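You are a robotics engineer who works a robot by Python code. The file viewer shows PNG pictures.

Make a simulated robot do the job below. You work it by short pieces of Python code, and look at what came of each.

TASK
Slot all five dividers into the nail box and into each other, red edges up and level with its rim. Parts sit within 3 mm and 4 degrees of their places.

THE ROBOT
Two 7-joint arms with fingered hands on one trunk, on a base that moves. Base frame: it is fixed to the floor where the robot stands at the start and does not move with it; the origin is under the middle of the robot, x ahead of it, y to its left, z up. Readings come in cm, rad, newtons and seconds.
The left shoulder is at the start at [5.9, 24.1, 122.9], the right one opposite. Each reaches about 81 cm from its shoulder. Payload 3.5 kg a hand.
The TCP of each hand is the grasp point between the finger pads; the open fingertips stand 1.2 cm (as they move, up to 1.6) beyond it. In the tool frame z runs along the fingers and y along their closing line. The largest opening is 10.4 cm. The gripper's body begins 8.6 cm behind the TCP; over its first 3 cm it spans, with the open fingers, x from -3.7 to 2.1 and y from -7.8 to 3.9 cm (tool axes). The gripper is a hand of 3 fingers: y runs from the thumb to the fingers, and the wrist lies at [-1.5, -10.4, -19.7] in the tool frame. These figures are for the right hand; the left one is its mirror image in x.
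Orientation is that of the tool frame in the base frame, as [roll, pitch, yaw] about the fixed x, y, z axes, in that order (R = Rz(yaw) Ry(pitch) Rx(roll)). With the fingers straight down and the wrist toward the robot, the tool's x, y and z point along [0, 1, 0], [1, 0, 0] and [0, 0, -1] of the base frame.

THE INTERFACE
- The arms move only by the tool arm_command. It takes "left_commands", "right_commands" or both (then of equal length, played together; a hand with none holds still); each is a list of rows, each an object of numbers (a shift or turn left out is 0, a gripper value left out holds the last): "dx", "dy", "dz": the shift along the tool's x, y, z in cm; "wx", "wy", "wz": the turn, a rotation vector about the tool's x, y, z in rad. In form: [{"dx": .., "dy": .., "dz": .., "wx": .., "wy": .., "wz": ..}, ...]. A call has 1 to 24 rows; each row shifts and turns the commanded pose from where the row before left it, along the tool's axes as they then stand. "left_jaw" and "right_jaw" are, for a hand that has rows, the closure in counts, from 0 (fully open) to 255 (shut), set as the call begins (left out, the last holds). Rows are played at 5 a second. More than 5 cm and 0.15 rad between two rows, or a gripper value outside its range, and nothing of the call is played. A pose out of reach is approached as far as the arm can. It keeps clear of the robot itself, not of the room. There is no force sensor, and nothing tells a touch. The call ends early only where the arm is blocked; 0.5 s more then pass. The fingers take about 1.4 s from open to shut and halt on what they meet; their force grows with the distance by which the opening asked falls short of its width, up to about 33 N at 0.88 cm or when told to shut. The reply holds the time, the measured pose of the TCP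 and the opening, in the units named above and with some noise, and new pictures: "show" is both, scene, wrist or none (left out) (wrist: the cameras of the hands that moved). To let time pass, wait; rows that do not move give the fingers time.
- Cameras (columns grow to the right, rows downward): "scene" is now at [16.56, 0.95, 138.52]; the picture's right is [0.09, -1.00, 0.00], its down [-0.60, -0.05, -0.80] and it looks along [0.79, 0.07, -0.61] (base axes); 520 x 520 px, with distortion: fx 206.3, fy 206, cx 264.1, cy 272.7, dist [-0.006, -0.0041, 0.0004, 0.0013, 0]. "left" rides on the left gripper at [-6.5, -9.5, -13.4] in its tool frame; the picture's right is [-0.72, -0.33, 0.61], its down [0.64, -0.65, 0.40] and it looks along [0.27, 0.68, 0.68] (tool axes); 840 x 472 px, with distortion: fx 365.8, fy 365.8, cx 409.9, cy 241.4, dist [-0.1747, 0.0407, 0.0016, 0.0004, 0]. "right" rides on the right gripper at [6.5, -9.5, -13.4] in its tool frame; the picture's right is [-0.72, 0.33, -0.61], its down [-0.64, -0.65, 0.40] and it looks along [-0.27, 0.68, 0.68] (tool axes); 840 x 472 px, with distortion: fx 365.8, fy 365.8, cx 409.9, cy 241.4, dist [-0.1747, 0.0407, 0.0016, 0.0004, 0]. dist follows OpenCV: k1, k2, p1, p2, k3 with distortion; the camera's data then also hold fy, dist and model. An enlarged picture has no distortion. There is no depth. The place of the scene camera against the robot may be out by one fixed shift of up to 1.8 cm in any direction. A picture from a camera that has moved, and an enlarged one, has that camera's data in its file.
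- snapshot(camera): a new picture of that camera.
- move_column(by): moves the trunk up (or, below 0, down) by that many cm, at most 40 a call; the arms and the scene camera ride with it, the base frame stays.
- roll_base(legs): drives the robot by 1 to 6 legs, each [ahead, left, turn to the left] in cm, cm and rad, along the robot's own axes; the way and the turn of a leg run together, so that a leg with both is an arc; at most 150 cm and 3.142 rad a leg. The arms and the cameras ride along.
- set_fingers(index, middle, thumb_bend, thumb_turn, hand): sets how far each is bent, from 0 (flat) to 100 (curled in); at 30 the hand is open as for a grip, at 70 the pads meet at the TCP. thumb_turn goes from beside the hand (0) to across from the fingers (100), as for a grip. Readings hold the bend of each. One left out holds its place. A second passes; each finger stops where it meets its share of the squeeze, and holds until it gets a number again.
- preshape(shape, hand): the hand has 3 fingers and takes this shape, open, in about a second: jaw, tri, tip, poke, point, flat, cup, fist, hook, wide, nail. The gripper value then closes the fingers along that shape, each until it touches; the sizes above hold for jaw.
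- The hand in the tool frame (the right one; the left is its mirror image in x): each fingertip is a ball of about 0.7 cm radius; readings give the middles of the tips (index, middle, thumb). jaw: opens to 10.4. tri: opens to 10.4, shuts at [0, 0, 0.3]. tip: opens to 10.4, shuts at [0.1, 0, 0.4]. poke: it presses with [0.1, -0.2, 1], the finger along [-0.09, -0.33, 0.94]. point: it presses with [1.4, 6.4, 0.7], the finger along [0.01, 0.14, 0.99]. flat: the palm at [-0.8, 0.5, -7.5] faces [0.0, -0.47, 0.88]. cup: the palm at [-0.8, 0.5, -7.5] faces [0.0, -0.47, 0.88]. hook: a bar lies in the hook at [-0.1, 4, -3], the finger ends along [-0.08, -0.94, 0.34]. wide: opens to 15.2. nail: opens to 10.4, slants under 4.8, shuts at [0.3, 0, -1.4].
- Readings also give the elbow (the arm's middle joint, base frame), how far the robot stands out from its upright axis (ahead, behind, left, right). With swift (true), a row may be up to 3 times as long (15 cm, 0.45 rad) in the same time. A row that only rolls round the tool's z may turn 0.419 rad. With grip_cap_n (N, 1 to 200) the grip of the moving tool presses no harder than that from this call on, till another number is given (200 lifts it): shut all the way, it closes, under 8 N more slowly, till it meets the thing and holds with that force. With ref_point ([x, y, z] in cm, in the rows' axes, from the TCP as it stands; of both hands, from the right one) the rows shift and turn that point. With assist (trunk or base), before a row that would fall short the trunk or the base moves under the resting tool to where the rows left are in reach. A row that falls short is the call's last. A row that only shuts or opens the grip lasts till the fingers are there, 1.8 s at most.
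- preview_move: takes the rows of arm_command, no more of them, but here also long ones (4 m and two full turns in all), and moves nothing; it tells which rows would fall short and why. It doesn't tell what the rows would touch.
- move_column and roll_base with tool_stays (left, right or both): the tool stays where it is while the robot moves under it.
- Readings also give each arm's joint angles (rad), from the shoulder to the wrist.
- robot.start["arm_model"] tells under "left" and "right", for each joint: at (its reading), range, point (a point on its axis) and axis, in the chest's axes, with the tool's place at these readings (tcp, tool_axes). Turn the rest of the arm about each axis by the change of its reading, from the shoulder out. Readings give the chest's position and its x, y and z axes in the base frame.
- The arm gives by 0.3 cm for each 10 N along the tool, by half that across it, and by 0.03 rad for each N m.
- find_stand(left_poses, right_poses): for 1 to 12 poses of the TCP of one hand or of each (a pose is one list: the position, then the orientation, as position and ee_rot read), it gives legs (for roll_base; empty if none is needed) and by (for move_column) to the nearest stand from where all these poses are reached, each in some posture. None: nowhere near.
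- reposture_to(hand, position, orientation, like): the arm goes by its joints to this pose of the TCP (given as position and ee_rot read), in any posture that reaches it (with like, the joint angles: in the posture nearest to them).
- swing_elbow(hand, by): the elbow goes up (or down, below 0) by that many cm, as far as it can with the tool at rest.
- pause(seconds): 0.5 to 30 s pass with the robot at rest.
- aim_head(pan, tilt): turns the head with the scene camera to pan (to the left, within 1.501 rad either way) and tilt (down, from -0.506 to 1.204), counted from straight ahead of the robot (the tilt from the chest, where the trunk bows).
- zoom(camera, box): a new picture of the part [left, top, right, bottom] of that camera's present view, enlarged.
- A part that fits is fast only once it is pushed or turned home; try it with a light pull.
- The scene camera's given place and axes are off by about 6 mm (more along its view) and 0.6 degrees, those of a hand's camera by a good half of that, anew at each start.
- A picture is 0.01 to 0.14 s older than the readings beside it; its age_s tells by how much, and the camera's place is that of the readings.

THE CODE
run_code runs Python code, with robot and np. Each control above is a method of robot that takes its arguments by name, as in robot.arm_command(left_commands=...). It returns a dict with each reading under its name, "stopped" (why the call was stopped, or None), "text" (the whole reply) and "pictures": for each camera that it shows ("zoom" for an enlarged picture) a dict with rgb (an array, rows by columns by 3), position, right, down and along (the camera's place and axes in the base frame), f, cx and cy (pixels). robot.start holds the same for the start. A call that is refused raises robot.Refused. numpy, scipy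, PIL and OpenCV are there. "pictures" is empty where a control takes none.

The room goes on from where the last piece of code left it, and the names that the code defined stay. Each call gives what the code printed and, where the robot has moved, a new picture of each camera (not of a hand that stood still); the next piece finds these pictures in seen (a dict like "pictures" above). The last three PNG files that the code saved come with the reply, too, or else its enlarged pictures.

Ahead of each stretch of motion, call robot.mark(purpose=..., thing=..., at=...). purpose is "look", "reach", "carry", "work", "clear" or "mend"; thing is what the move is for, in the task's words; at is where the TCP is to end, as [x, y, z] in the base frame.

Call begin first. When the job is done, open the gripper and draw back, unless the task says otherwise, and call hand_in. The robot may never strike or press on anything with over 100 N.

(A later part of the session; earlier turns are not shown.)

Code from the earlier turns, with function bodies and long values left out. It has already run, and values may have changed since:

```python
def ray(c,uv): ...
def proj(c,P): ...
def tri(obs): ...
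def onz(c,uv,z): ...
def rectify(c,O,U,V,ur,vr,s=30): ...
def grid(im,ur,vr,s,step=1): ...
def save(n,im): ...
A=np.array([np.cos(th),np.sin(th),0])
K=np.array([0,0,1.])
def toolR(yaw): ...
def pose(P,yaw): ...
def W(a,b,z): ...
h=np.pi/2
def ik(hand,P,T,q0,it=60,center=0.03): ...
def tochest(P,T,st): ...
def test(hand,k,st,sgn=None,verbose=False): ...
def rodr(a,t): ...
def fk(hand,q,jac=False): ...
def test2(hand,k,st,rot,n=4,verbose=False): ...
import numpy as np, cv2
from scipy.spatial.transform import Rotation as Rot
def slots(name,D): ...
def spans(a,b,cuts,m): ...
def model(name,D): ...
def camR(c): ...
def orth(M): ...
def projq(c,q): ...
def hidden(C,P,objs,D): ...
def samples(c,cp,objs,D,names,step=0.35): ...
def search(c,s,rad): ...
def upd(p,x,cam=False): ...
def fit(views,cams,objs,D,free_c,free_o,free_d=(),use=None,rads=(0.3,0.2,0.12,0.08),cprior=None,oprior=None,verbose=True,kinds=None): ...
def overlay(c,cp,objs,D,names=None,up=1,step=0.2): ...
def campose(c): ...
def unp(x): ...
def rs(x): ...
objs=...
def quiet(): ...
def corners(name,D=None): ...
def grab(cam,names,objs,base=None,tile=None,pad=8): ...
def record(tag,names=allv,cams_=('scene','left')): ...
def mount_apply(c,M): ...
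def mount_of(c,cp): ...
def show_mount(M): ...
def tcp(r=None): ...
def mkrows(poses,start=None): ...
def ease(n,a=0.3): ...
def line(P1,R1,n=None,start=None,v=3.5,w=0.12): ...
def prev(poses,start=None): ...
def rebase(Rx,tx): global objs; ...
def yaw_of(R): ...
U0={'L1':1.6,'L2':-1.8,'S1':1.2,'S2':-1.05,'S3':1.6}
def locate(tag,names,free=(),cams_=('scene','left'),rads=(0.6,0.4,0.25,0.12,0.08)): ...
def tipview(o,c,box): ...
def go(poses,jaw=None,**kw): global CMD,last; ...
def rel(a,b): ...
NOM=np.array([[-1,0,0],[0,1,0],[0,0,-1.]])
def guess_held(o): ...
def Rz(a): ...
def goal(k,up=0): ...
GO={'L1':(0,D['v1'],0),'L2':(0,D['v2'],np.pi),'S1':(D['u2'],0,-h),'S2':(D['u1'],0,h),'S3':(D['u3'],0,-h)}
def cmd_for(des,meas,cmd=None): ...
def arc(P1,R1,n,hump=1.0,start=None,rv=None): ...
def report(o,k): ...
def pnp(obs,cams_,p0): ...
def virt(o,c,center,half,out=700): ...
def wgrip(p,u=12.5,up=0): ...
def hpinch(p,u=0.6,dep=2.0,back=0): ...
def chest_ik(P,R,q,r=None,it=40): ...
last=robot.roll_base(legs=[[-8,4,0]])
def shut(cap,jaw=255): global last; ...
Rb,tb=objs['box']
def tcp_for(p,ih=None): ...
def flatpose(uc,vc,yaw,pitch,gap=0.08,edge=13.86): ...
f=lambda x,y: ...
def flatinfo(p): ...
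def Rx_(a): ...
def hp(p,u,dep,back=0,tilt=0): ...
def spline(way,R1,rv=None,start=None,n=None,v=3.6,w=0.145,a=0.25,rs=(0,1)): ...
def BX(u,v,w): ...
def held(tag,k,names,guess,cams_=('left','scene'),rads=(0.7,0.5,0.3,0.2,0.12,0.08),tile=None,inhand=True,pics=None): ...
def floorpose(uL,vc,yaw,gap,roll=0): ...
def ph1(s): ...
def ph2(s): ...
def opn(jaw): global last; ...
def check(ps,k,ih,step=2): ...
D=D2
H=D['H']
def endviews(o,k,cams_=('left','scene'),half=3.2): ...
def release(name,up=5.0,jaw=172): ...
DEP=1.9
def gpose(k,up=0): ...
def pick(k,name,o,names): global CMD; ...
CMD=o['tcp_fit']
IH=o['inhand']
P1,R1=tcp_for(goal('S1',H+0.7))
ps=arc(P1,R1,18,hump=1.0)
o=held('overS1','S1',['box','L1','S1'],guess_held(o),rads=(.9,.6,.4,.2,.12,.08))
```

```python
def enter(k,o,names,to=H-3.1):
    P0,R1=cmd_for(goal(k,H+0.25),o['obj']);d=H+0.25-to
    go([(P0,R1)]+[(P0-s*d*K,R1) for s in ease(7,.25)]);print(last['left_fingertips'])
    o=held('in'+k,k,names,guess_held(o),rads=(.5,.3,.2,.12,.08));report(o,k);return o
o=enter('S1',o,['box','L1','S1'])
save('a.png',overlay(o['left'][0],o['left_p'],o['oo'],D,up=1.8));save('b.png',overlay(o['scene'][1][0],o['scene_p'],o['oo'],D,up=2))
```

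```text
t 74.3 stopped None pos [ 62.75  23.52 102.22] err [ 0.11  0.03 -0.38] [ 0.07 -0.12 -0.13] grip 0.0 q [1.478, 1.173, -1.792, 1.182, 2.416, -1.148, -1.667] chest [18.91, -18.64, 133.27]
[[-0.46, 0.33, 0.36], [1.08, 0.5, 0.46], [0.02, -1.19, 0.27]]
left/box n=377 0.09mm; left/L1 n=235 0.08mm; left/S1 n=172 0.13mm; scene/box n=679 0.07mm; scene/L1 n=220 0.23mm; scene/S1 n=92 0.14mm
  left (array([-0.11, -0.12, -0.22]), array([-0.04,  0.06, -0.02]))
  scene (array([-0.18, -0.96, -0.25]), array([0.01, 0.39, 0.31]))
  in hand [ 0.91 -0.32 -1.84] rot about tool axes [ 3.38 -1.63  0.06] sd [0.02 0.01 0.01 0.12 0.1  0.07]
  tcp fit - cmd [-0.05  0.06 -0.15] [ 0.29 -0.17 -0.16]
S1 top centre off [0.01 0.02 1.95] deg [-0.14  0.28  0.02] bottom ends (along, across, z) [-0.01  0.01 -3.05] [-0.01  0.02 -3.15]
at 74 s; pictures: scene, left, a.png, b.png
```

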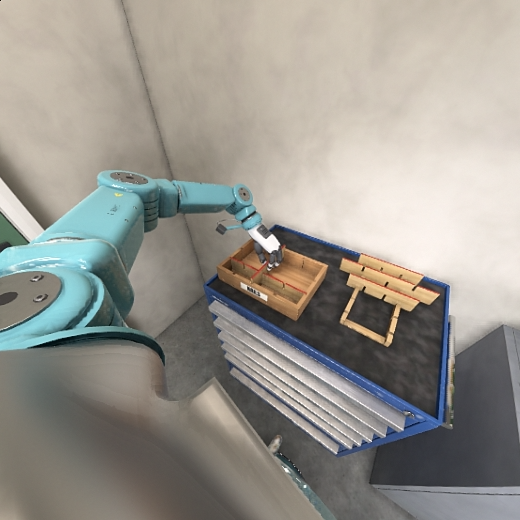

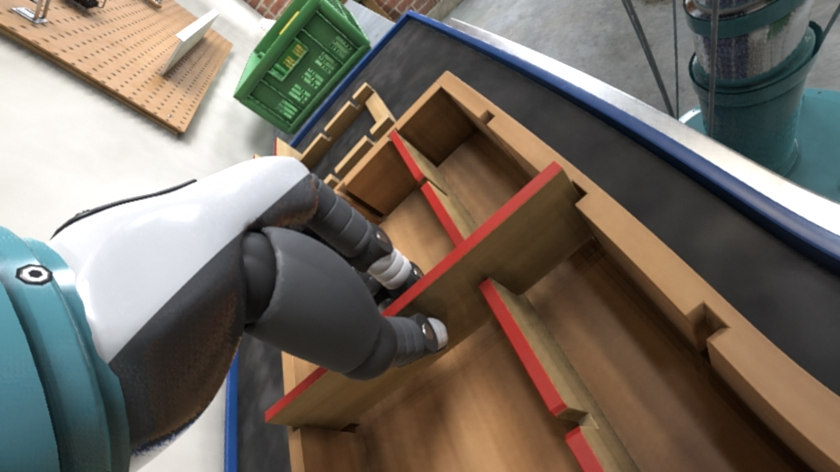

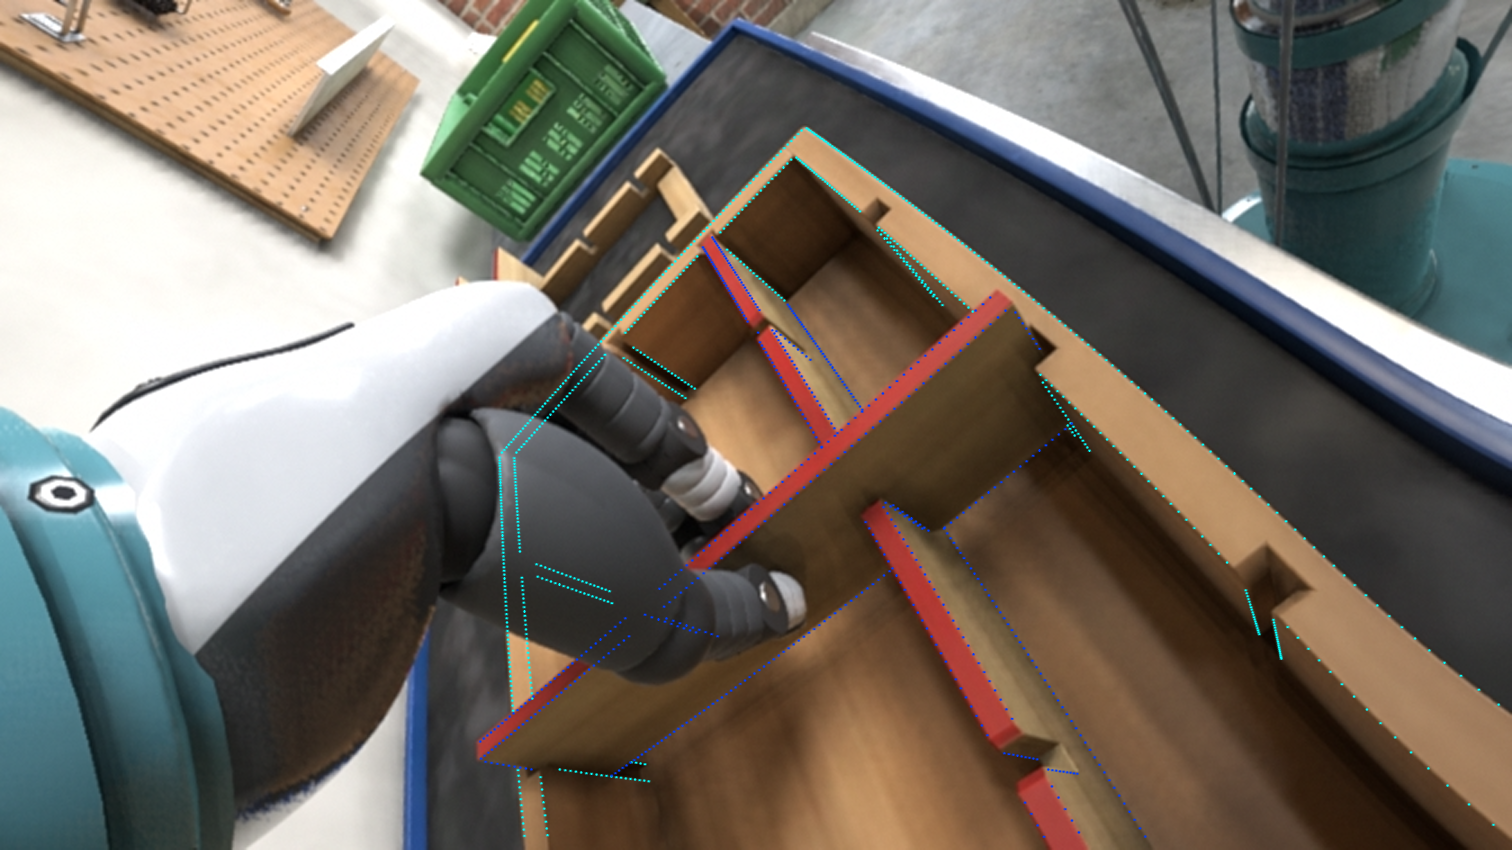

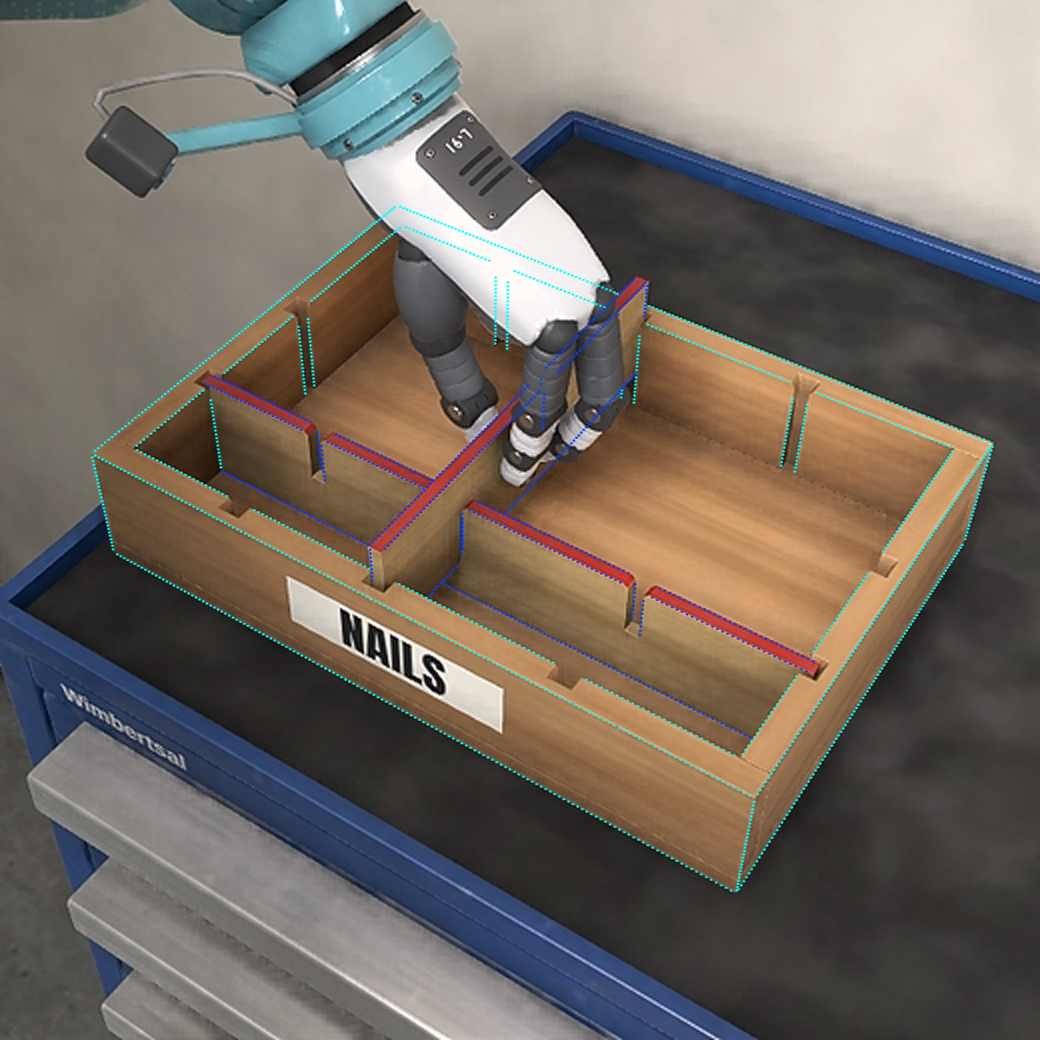

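```python
def home(k,o,names,n=4):
    P1,R1=cmd_for(goal(k,-0.08),o['obj'])
    go(line(P1,R1,n=n,start=CMD));print(last['left_fingertips'])
    o=held('home'+k,k,names,guess_held(o),rads=(.5,.3,.2,.12,.08));report(o,k);return o
o=home('S1',o,['box','L1','S1'])
save('a.png',endviews(o,'S1'))
```

```text
t 75.4 stopped None pos [ 62.64  23.51 100.43] err [ 0.    0.   -0.15] [-0.1  -0.03 -0.17] grip 0.0 q [1.471, 1.141, -1.854, 1.134, 2.48, -1.126, -1.726] chest [18.76, -18.65, 133.15]
[[-0.46, 0.33, 0.36], [1.08, 0.5, 0.46], [0.02, -1.19, 0.27]]
left/box n=403 0.08mm; left/L1 n=240 0.08mm; left/S1 n=147 0.11mm; scene/box n=675 0.07mm; scene/L1 n=224 0.21mm; scene/S1 n=81 0.12mm
  left (array([ 0.04, -0.05, -0.18]), array([-0.05,  0.06,  0.01]))
  scene (array([-0.17, -0.96, -0.23]), array([0.01, 0.4 , 0.31]))
  in hand [ 0.91 -0.31 -1.84] rot about tool axes [ 3.35 -1.43  0.05] sd [0.02 0.01 0.01 0.14 0.11 0.09]
  tcp fit - cmd [-0.06  0.04 -0.02] [ 0.09 -0.05 -0.15]
S1 top centre off [0.   0.02 0.04] deg [0.19 0.04 0.03] bottom ends (along, across, z) [-0.    0.03 -5.  ] [-0.    0.04 -5.01]
at 75 s; pictures: scene, left, a.png
```

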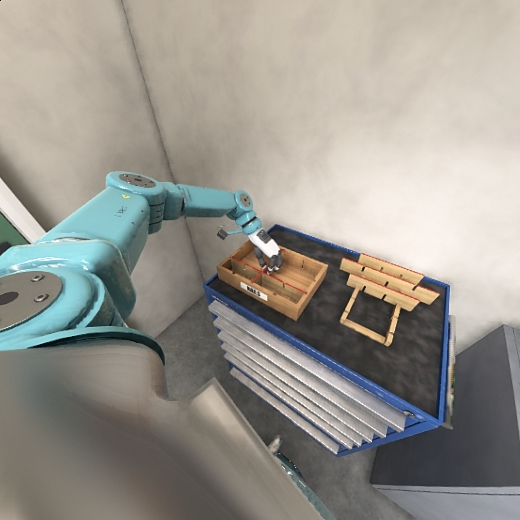

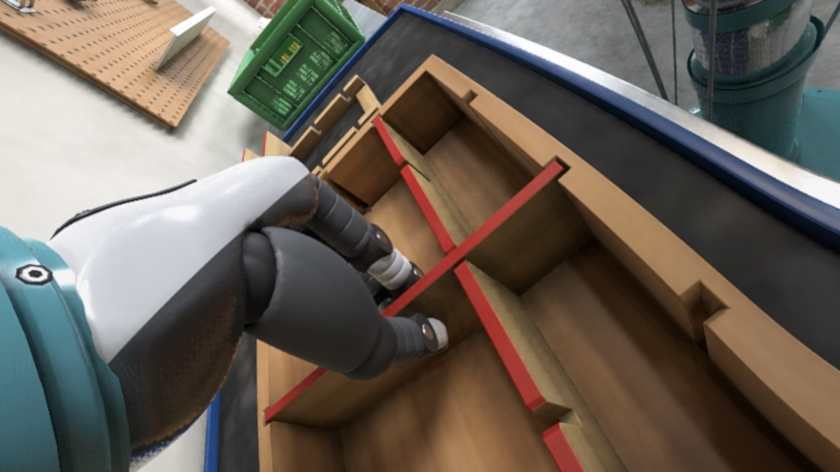

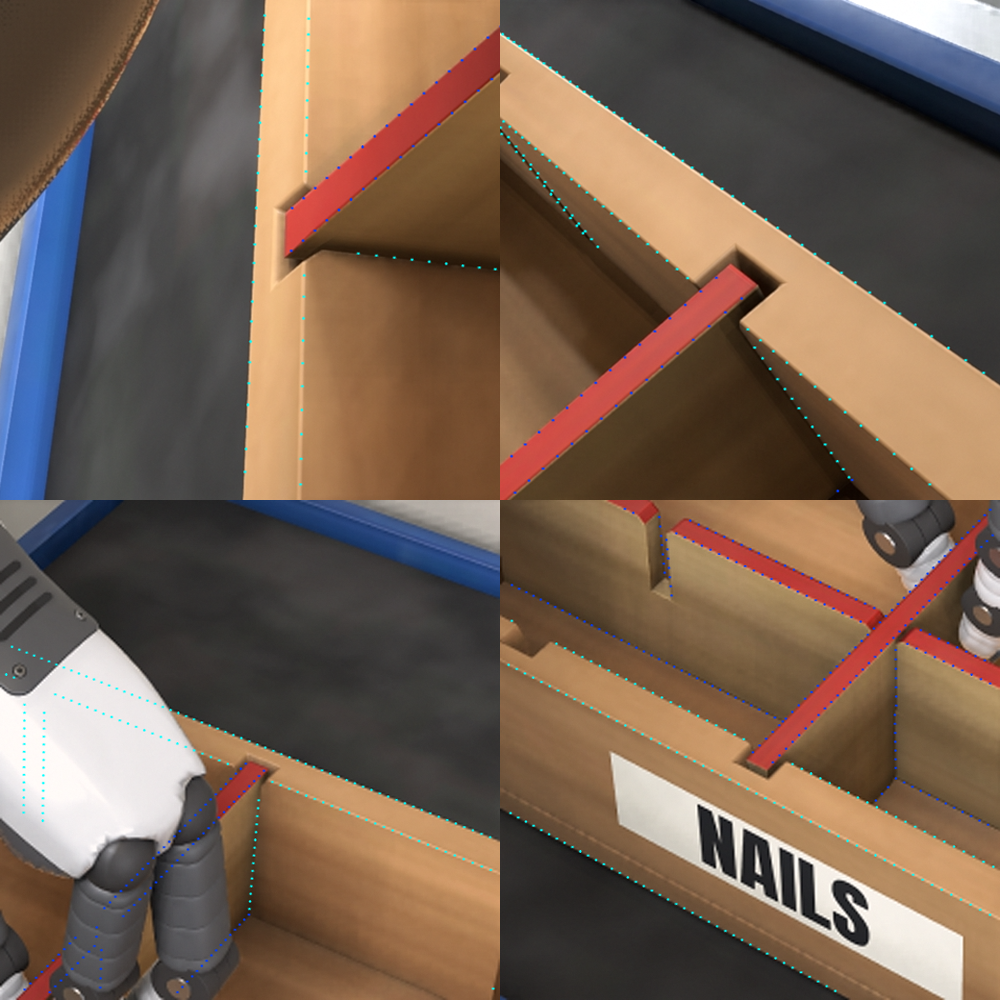

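```python
objs['S1']=goal('S1');CMD=o['tcp_fit'];IH_S1=o['inhand']
release('short divider with one slot up and one down',up=5.5)
U0.update(L2=-1.6,S2=-1.0,S3=1.65)
def gpose(k,up=0):
    R,t_=objs[k];T=toolR(yaw_of(R));return t_+R@[U0[k],0,-DEP]+up*K+0.25*T[:,1],T
def nomih(k): return (Rx_(np.radians(3))@NOM,np.array([U0[k],-.3,-DEP]))
b0=np.array(last['robot x, y, heading']);print(b0)
def simstand(x,y,hd,k,rot,verbose=False):
    r=dict(last);dR=Rz(hd-b0[2]);r['chest position']=dR@(np.array(last['chest position'])-np.r_[b0[:2],0])+[x,y,0];r['chest axes']=(dR@np.array(last['chest axes']).T).T
    a=gpose(k,7);e=tcp_for(goal(k,6),nomih(k));rv=Rot.from_matrix(e[1]@a[1].T).as_rotvec()
    if rv[2]*rot<0: rv=rv*(1-2*np.pi/np.linalg.norm(rv))
    q=[1.7,.4,-1.9,1.7,.9,-1.3,1.7];out=[];rr=[]
    for P,R in [gpose(k),a]+[(a[0]+(e[0]-a[0])*s,Rot.from_rotvec(rv*s).as_matrix()@a[1]) for s in(.33,.66,1)]+[tcp_for(goal(k),nomih(k))]:
        q,e_,m,pt=chest_ik(P,R,q,r,it=25);out.append(-1 if e_>.1 else round(float(m),2));rr.append(np.linalg.norm(pt[5]-pt[1]))
    return out,round(float(max(rr)),1)
for st in [(25.5,-22.9,0),(25,-20,0),(25,-20,-.08),(25.5,-22.9,-.08),(24.4,-17,-.08)]:
    print(st,'A',round(st[0]*A[0]+st[1]*A[1],1))
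    for k,rot,u in [('L2',-1,None),('S2',1,'u1'),('S2',1,'u3'),('S3',-1,'u1'),('S3',-1,'u3')]:
        if u: GO[k]=(D[u],0,GO[k][2])
        print('   ',k,u,simstand(*st,k,rot))
```

```text
t 78.1 stopped None pos [ 62.79  23.66 105.84] err [ 0.21  0.11 -0.22] [-0.22 -0.1   0.09] grip 3.13 q [1.581, 1.199, -1.812, 1.213, 2.398, -1.208, -1.599] chest [18.78, -18.65, 133.15]
[ 16.94 -18.64  -0.  ]
(25.5, -22.9, 0) A 20.1
    L2 None ([0.82, 0.67, 0.9, 0.33, 0.09, 0.14], 53.8)
    S2 u1 ([0.69, 0.57, 0.4, 0.28, 0.19, 0.29], 44.2)
    S2 u3 ([0.69, 0.57, 0.39, 0.25, 0.15, 0.15], 44.2)
    S3 u1 ([0.63, 0.66, 0.94, 0.92, 0.41, 0.44], 56.0)
    S3 u3 ([0.63, 0.66, 0.9, 0.8, 0.68, 0.67], 56.0)
(25, -20, 0) A 20.2
    L2 None ([0.81, 0.65, 0.91, 0.36, 0.12, 0.16], 53.2)
    S2 u1 ([0.66, 0.56, 0.39, 0.26, 0.17, 0.25], 45.2)
    S2 u3 ([0.66, 0.56, 0.38, 0.25, 0.15, 0.13], 45.2)
    S3 u1 ([0.52, 0.57, 0.92, 0.89, 0.46, 0.48], 56.9)
    S3 u3 ([0.52, 0.57, 0.88, 0.77, 0.73, 0.73], 56.9)
(25, -20, -0.08) A 20.2
    L2 None ([0.78, 0.63, 0.94, 0.38, 0.13, 0.18], 51.6)
    S2 u1 ([0.64, 0.54, 0.37, 0.23, 0.14, 0.25], 43.3)
    S2 u3 ([0.64, 0.54, 0.36, 0.23, 0.12, 0.11], 43.3)
    S3 u1 ([0.71, 0.74, 0.86, 0.82, 0.48, 0.4], 55.0)
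    S3 u3 ([0.71, 0.74, 0.88, 0.69, 0.69, 0.77], 55.0)
(25.5, -22.9, -0.08) A 20.1
    L2 None ([0.8, 0.65, 0.96, 0.35, 0.11, 0.16], 52.3)
    S2 u1 ([0.67, 0.56, 0.38, 0.25, 0.19, 0.31], 42.3)
    S2 u3 ([0.67, 0.56, 0.36, 0.23, 0.12, 0.13], 42.3)
    S3 u1 ([0.8, 0.75, 0.86, 0.88, 0.46, 0.41], 54.1)
    S3 u3 ([0.8, 0.75, 0.87, 0.72, 0.61, 0.7], 54.1)
(24.4, -17, -0.08) A 20.3
    L2 None ([0.76, 0.62, 0.94, 0.4, 0.15, 0.2], 51.1)
    S2 u1 ([0.62, 0.53, 0.36, 0.23, 0.12, 0.21], 44.6)
    S2 u3 ([0.62, 0.53, 0.36, 0.23, 0.05, 0.06], 44.6)
    S3 u1 ([0.6, 0.64, 0.87, 0.76, 0.5, 0.44], 56.1)
    S3 u3 ([0.6, 0.64, 0.86, 0.67, 0.64, 0.71], 56.1)
at 78 s; pictures: scene, left
```

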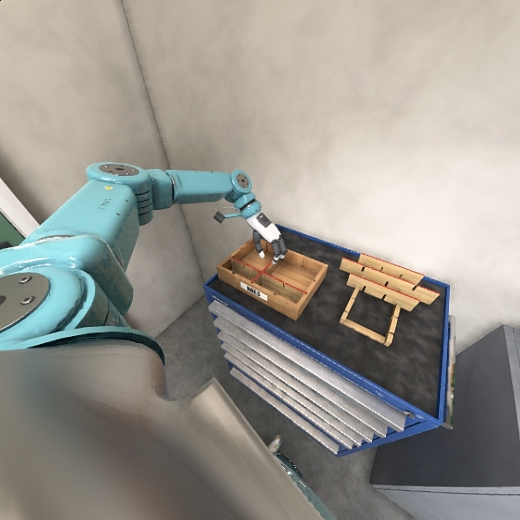

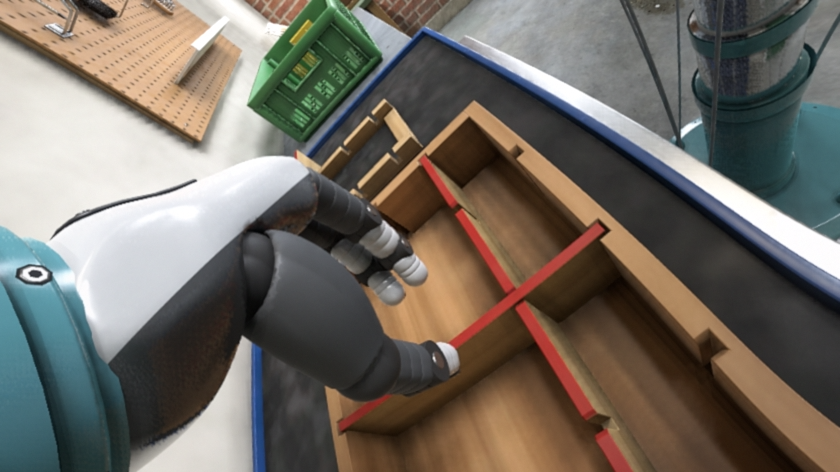

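```python
GO['S2']=(D['u1'],0,h);GO['S3']=(D['u3'],0,-h)
robot.mark(purpose='reach',thing='long divider with the middle slot down',at=[float(x) for x in gpose('L2')[0]])
last=robot.roll_base(legs=[[7.7,-1.8,-0.05]]);print(last['robot x, y, heading'],last['stopped'],tcp()[0])
CMD=tcp()
Pg,Rg=gpose('L2',4.6)
ps=arc(Pg,Rg,16,hump=1.5);q=last['left_joint angles']
for P,R in ps[::4]+[ps[-1]]:
    q,e_,m,pt=chest_ik(P,R,q);print(Rb.T@(P-tb),q,round(e_,2),round(m,2))
prev(ps,CMD)
go(ps)
o=held('preL2','L2',['box','S2','L2','S3'],objs['L2'],rads=(.5,.3,.2,.12,.08),inhand=False)
print(rel(o['obj'],objs['L2']),rel(o['obj'],objs['box']))
save('a.png',overlay(o['left'][0],o['left_p'],o['oo'],D,up=1.8))
```

```text
[24.46, -20.63, -0.049] None [ 72.41  19.39 105.75]
[5.64 7.96 3.5 ] [ 0.86  1.09 -0.66  1.22  1.88 -1.49 -1.39] 0.0 0.52
[11.22 10.1   4.31] [ 0.75  1.03 -0.52  1.45  1.65 -1.27 -0.86] 0.0 0.74
[20.15 13.52  4.33] [ 0.92  0.92 -0.79  1.64  1.09 -1.1   0.13] 0.0 0.87
[28.34 16.66  3.17] [ 1.12  0.61 -1.06  1.49  0.65 -1.31  0.9 ] 0.0 0.7
[30.43 17.46  2.51] [ 1.18  0.52 -1.14  1.39  0.61 -1.36  1.06] 0.0 0.65
every row is in reach
left fingertips at the last pose, as now bent (base frame): [[89.5, -3.1, 104.4], [89.2, -1.5, 104.4], [84.6, -3.6, 104.5]]
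t 83.1 stopped None pos [ 87.1   -3.16 104.84] err [-0.   -0.14 -0.04] [-0.16  0.18  0.11] grip 3.13 q [1.712, 0.51, -2.016, 1.389, 1.038, -0.99, 1.426] chest [26.43, -20.75, 133.08]
left/S3 n=131 0.11mm; left/S2 n=163 0.09mm; left/L2 n=226 0.03mm; scene/box n=765 0.06mm; scene/S2 n=182 0.07mm; scene/L2 n=246 0.09mm; scene/S3 n=125 0.22mm
  left (array([ 0.21, -0.2 , -0.04]), array([-0.29,  0.76,  0.25]))
  scene (array([-0.09, -0.95, -0.23]), array([-0.01,  0.44,  0.32]))
  in hand [-1.45 -0.26  2.87] rot about tool axes [-0.29  0.    0.26] sd [0.01 0.01 0.02 0.09 0.1  0.06]
  tcp fit - cmd [ 0.07 -0.17  0.11] [ 0.34 -0.25  0.4 ]
(array([ 0.01,  0.07, -0.07]), array([-0.12,  0.11,  0.14])) (array([32.05, 17.25, -0.26]), array([0.52, 0.26, 0.26]))
at 83 s; pictures: scene, right, left, a.png
```

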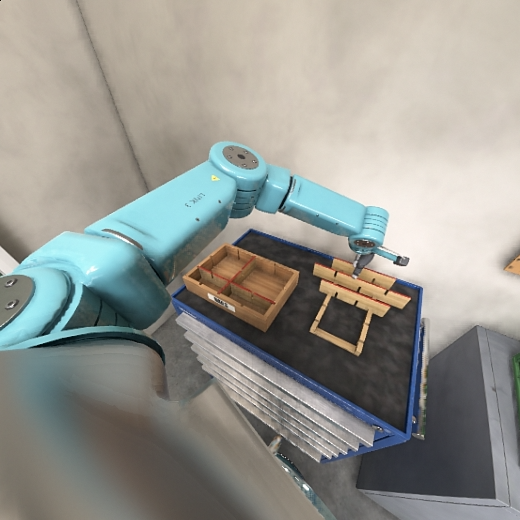

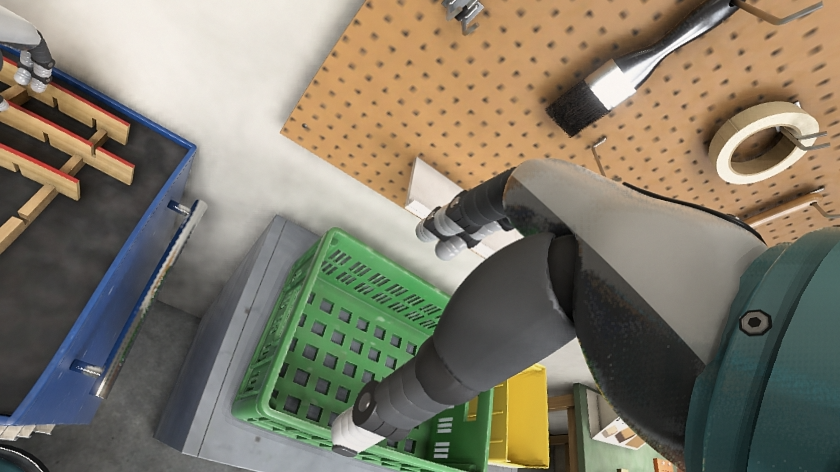

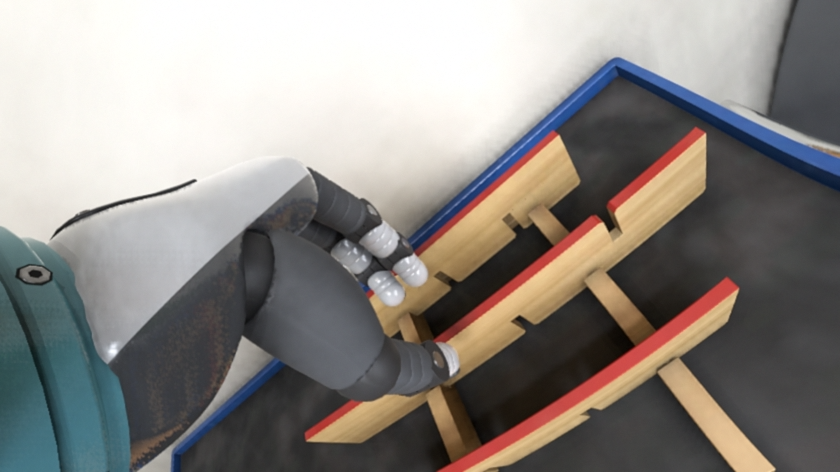

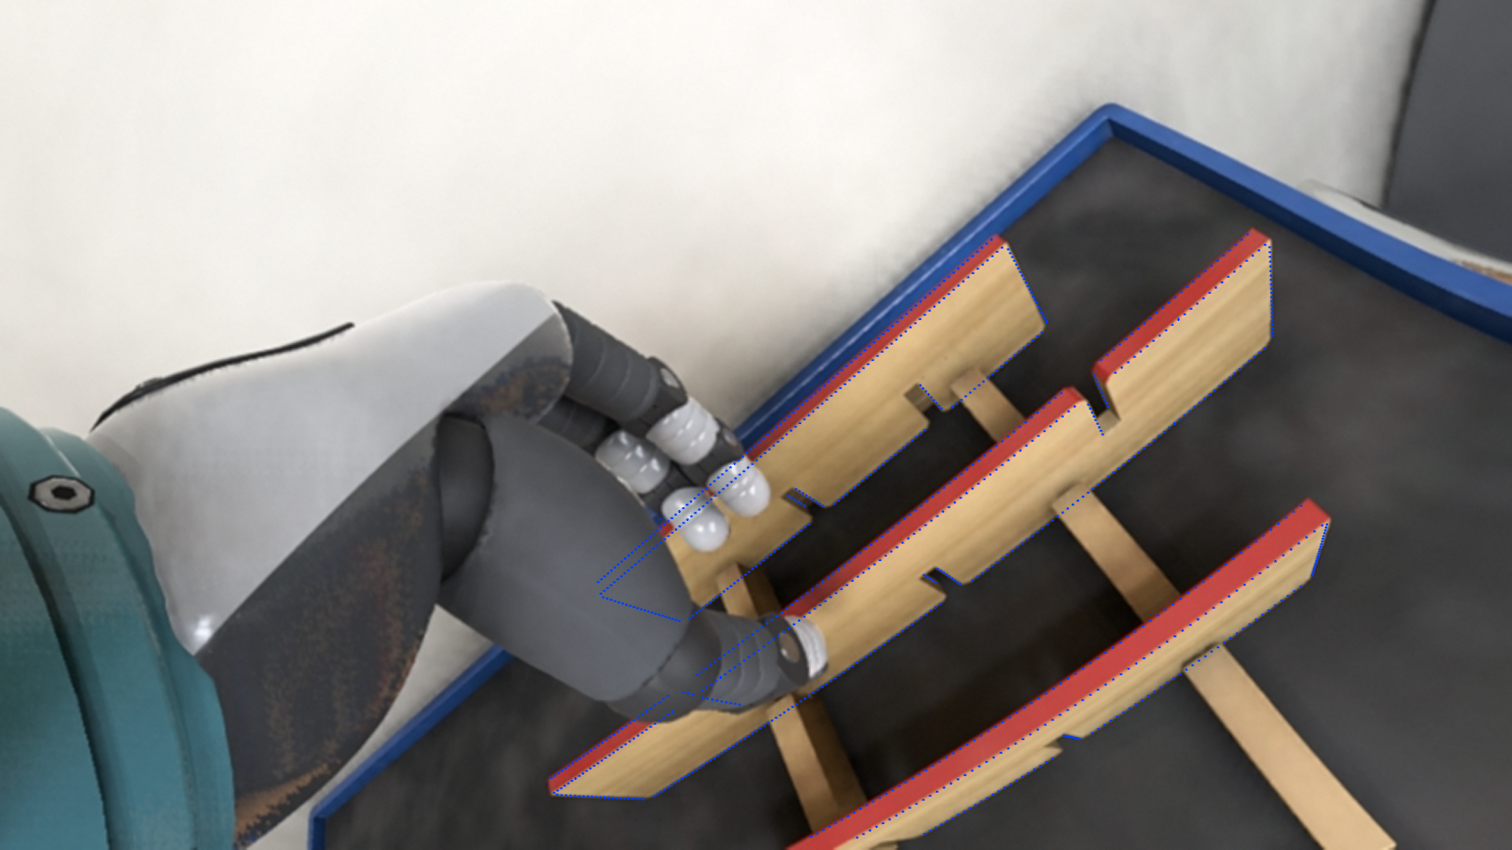

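```python
U0['L2']=-1.3
o=pick('L2','long divider with the middle slot down',o,['box','S2','L2','S3'])
save('a.png',overlay(o['left'][0],o['left_p'],o['oo'],D,up=1.8))
```

```text
t 84.4 stopped None pos [ 87.2   -3.24 100.2 ] err [-0.03  0.07 -0.02] [-0.18  0.29 -0.37] grip 3.13 q [1.616, 0.473, -2.042, 1.307, 0.981, -0.911, 1.459] chest [26.44, -20.75, 133.42]
t 85.9 grip 0.02 [[-0.54, 0.58, 0.5], [1.15, 0.76, 0.38], [0.02, -1.01, 0.39]] [68.0, 70.0, 69.0, 100.0]
left/S3 n=107 0.07mm; left/S2 n=149 0.08mm; left/L2 n=239 0.03mm
  left (array([ 0.1 , -0.15, -0.06]), array([-0.3 ,  0.67,  0.3 ]))
  in hand [-1.46 -0.33 -1.75] rot about tool axes [0.04 0.07 0.5 ] sd [0.02 0.02 0.02 0.16 0.12 0.08]
  tcp fit - cmd [0.05 0.17 0.13] [ 0.18  0.09 -0.12]
 moved (array([-0.01,  0.02, -0.02]), array([-0.69, -0.02, -0.62]))
t 87.7 stopped None pos [ 87.12  -3.16 106.7 ] err [-0.11  0.15 -0.12] [-0.07  0.31 -0.37] grip 0.02 q [1.754, 0.517, -2.014, 1.398, 1.087, -1.004, 1.389] chest [26.52, -20.72, 133.16]
[[-0.6, 0.49, 0.56], [1.15, 0.76, 0.38], [-0.06, -1.01, 0.43]]
left/S3 n=79 0.09mm; left/S2 n=171 0.11mm; left/L2 n=269 0.04mm; scene/box n=898 0.06mm; scene/S2 n=231 0.09mm; scene/L2 n=304 0.09mm; scene/S3 n=74 0.26mm
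  left (array([ 0.04, -0.21, -0.14]), array([0.01, 0.62, 0.22]))
  scene (array([-0.16, -0.93, -0.25]), array([-0.04,  0.4 ,  0.35]))
  in hand [-1.49 -0.3  -1.77] rot about tool axes [3.52 1.84 2.81] sd [0.02 0.01 0.01 0.07 0.11 0.06]
  tcp fit - cmd [-0.02  0.13  0.08] [ 0.21  0.37 -0.09]
at 88 s; pictures: scene, left, a.png
```

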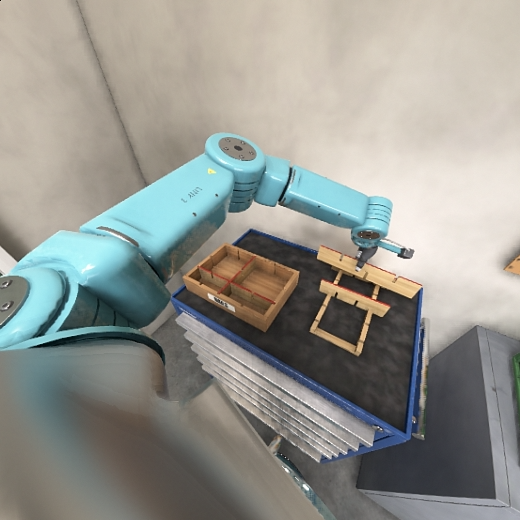

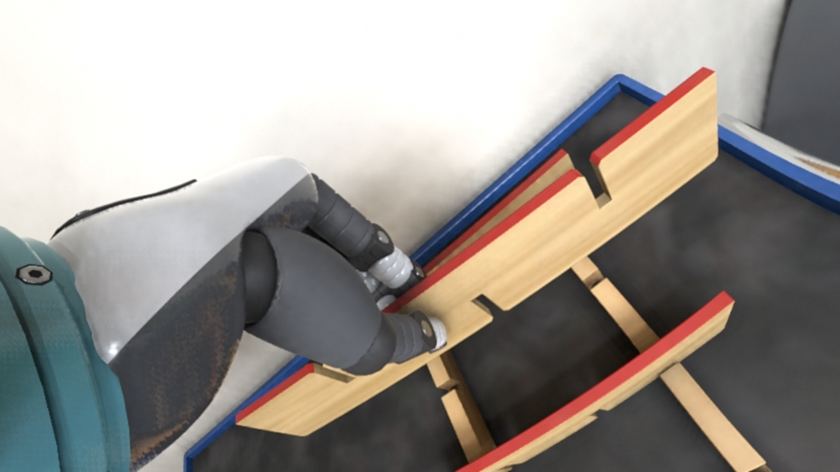

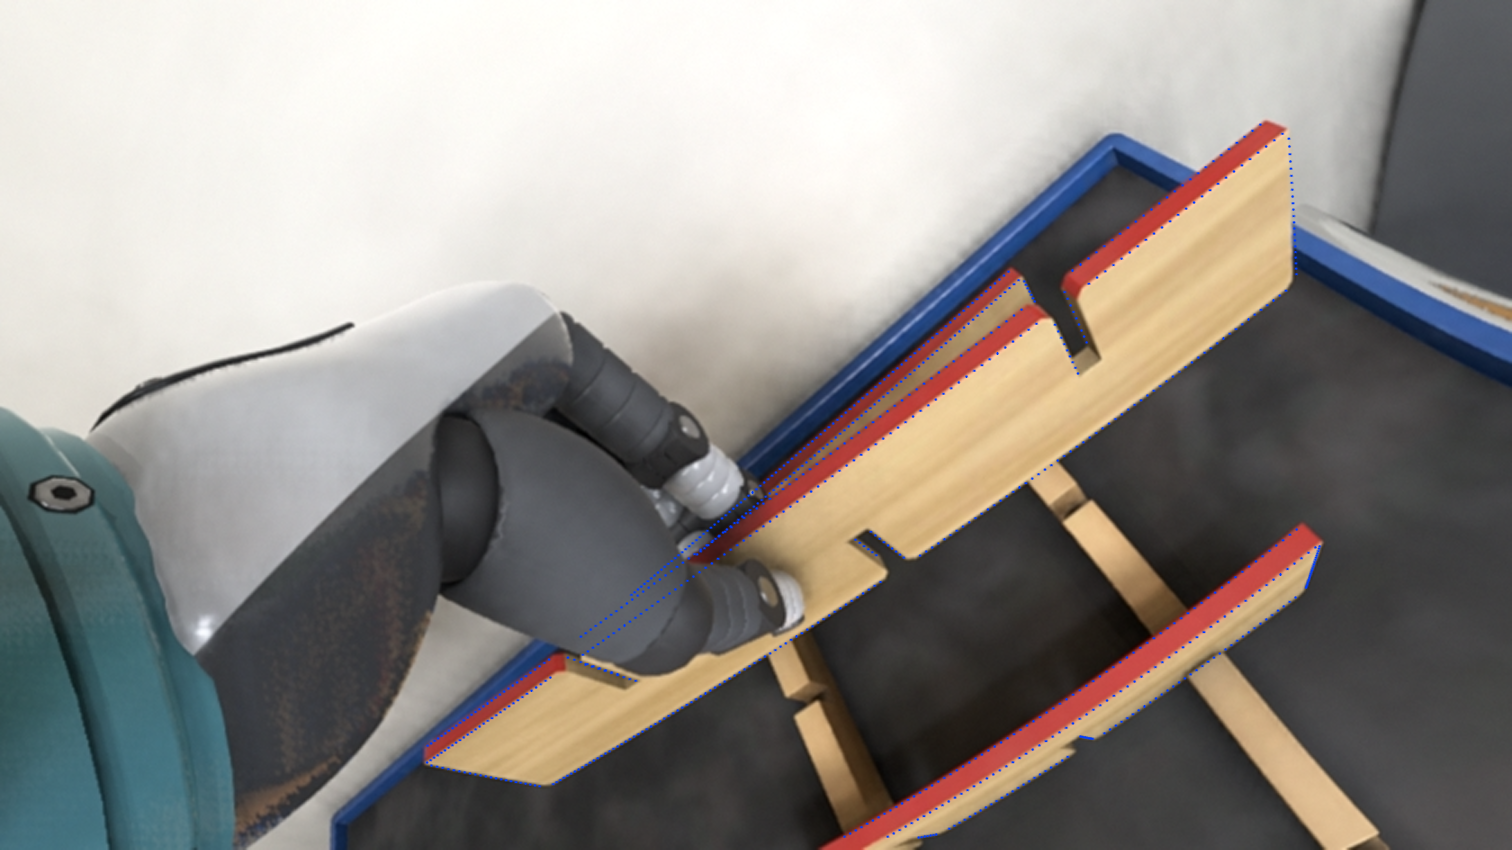

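```python
CMD=o['tcp_fit'];IH=o['inhand']
P1,R1=tcp_for(goal('L2',H+0.9));rv=Rot.from_matrix(R1@CMD[1].T).as_rotvec()
if rv[2]>0: rv=rv*(1-2*np.pi/np.linalg.norm(rv))
print(np.degrees(rv),np.linalg.norm(rv))
c0=Rb.T@(CMD[0]-tb);c1=Rb.T@(P1-tb)
ps=spline([BX(*(c0+[-3,-3,1.3])),BX(16,6.5,6.3),BX(*(c1+[4,0.7,1.4])),P1],R1,rv,n=24,a=.11)
print(max(np.linalg.norm([r['wx'],r['wy'],r['wz']]) for r in mkrows(ps,CMD)))
check(ps,'L2',IH,2)
print('max A of plate',max((((corners('L2')@IH[0].T+IH[1])@R.T+P)@A).max() for P,R in ps))
prev(ps,CMD);prev(ps[1::2]+[tcp_for(goal('L2',-.1))],CMD)
```

```text
[  -6.39    1.98 -177.23] 3.0953647928760164
0.14457725996850265
[30.41 17.32  4.63] hand low [32.94 21.7   9.59] plate low 0.87 [ 1.31  0.56 -1.28  1.42  0.73 -1.33  1.09] 0.0 0.67
[28.81 15.65  5.49] hand low [27.14 20.65 10.43] plate low 1.85 [ 1.23  0.67 -1.16  1.55  0.8  -1.27  0.85] 0.0 0.73
[26.5  13.59  5.92] hand low [26.28 18.89 10.83] plate low 2.46 [ 1.16  0.8  -1.06  1.63  0.99 -1.17  0.49] 0.0 0.84
[23.99 11.62  6.09] hand low [25.24 16.79 10.97] plate low 2.8 [ 1.08  0.89 -0.95  1.64  1.24 -1.13  0.06] 0.0 0.87
[21.33  9.74  6.21] hand low [23.97 14.37 11.09] plate low 2.9 [ 1.01  0.94 -0.84  1.59  1.48 -1.19 -0.37] 0.0 0.81
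[18.6   7.99  6.28] hand low [22.4  11.71 11.17] plate low 2.87 [ 0.99  0.96 -0.79  1.5   1.68 -1.33 -0.76] 0.0 0.68
[15.82  6.4   6.3 ] hand low [20.49  8.92 11.21] plate low 2.82 [ 1.07  0.98 -0.89  1.4   1.86 -1.47 -1.11] 0.0 0.54
[12.96  4.94  6.23] hand low [18.1   6.05 11.18] plate low 2.72 [ 1.24  1.01 -1.13  1.29  2.02 -1.59 -1.45] 0.0 0.41
[9.98 3.6  6.03] hand low [15.18  3.23 11.04] plate low 2.54 [ 1.44  1.01 -1.46  1.2   2.15 -1.7  -1.78] 0.0 0.3
[6.98 2.5  5.74] hand low [11.81  0.7  10.79] plate low 2.3 [ 1.62  0.99 -1.78  1.15  2.22 -1.79 -2.12] 0.0 0.22
[4.01 1.74 5.19] hand low [ 8.08 -1.33 10.31] plate low 1.85 [ 1.72  0.96 -1.99  1.14  2.19 -1.85 -2.43] 0.0 0.15
[1.74 1.39 4.27] hand low [ 5.02 -2.46  9.42] plate low 1.01 [ 1.73  0.95 -2.05  1.15  2.1  -1.89 -2.64] 0.0 0.12
[1.45 1.36 4.15] hand low [ 4.62 -2.58  9.31] plate low 0.9 [ 1.73  0.95 -2.05  1.16  2.08 -1.89 -2.67] 0.0 0.12
max A of plate 88.56493961951257
every row is in reach
left fingertips at the last pose, as now bent (base frame): [[64.6, 22.5, 105.6], [64.8, 20.8, 105.7], [66.2, 22.3, 105.7]]
every row is in reach
left fingertips at the last pose, as now bent (base frame): [[64.6, 22.4, 99.5], [64.9, 20.7, 99.6], [66.2, 22.2, 99.6]]
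at 88 s; pictures: scene
```

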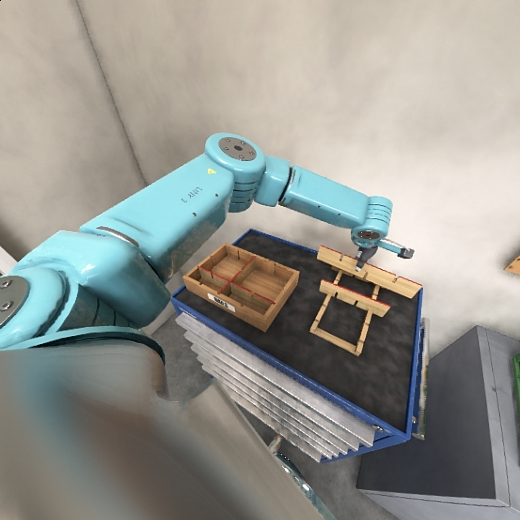

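```python
go(ps);print(last['left_fingertips'])
o=held('overL2','L2',['box','L1','S1','L2'],guess_held(o),rads=(.9,.6,.4,.2,.12,.08));report(o,'L2')
save('a.png',overlay(o['left'][0],o['left_p'],o['oo'],D,up=1.8));save('b.png',overlay(o['scene'][1][0],o['scene_p'],o['oo'],D,up=2))
```

```text
t 93.0 stopped None pos [ 65.24  22.   105.94] err [ 0.03  0.13 -0.57] [-0.76 -0.   -0.14] grip 0.02 q [1.571, 0.974, -1.792, 1.131, 1.957, -1.969, -2.655] chest [26.43, -20.79, 133.28]
[[-0.6, 0.49, 0.56], [1.12, 0.84, 0.33], [-0.05, -1.06, 0.38]]
left/box n=379 0.11mm; left/L1 n=116 0.22mm; left/S1 n=176 0.14mm; left/L2 n=258 0.08mm; scene/box n=814 0.05mm; scene/L1 n=321 0.19mm; scene/S1 n=212 0.11mm; scene/L2 n=347 0.10mm
  left (array([-0.05, -0.25, -0.12]), array([-0.1 ,  0.09,  0.07]))
  scene (array([-0.13, -0.99, -0.24]), array([0.02, 0.42, 0.29]))
  in hand [-1.54 -0.41 -1.63] rot about tool axes [2.34 2.6  6.16] sd [0.01 0.01 0.01 0.04 0.08 0.03]
  tcp fit - cmd [-0.27  0.31 -0.33] [-0.75 -0.09 -0.25]
L2 top centre off [0.44 0.09 5.44] deg [ 1.26  1.65 -3.56] bottom ends (along, across, z) [0.33 1.08 0.82] [ 0.26 -0.68 -0.01]
at 93 s; pictures: scene, left, a.png, b.png
```

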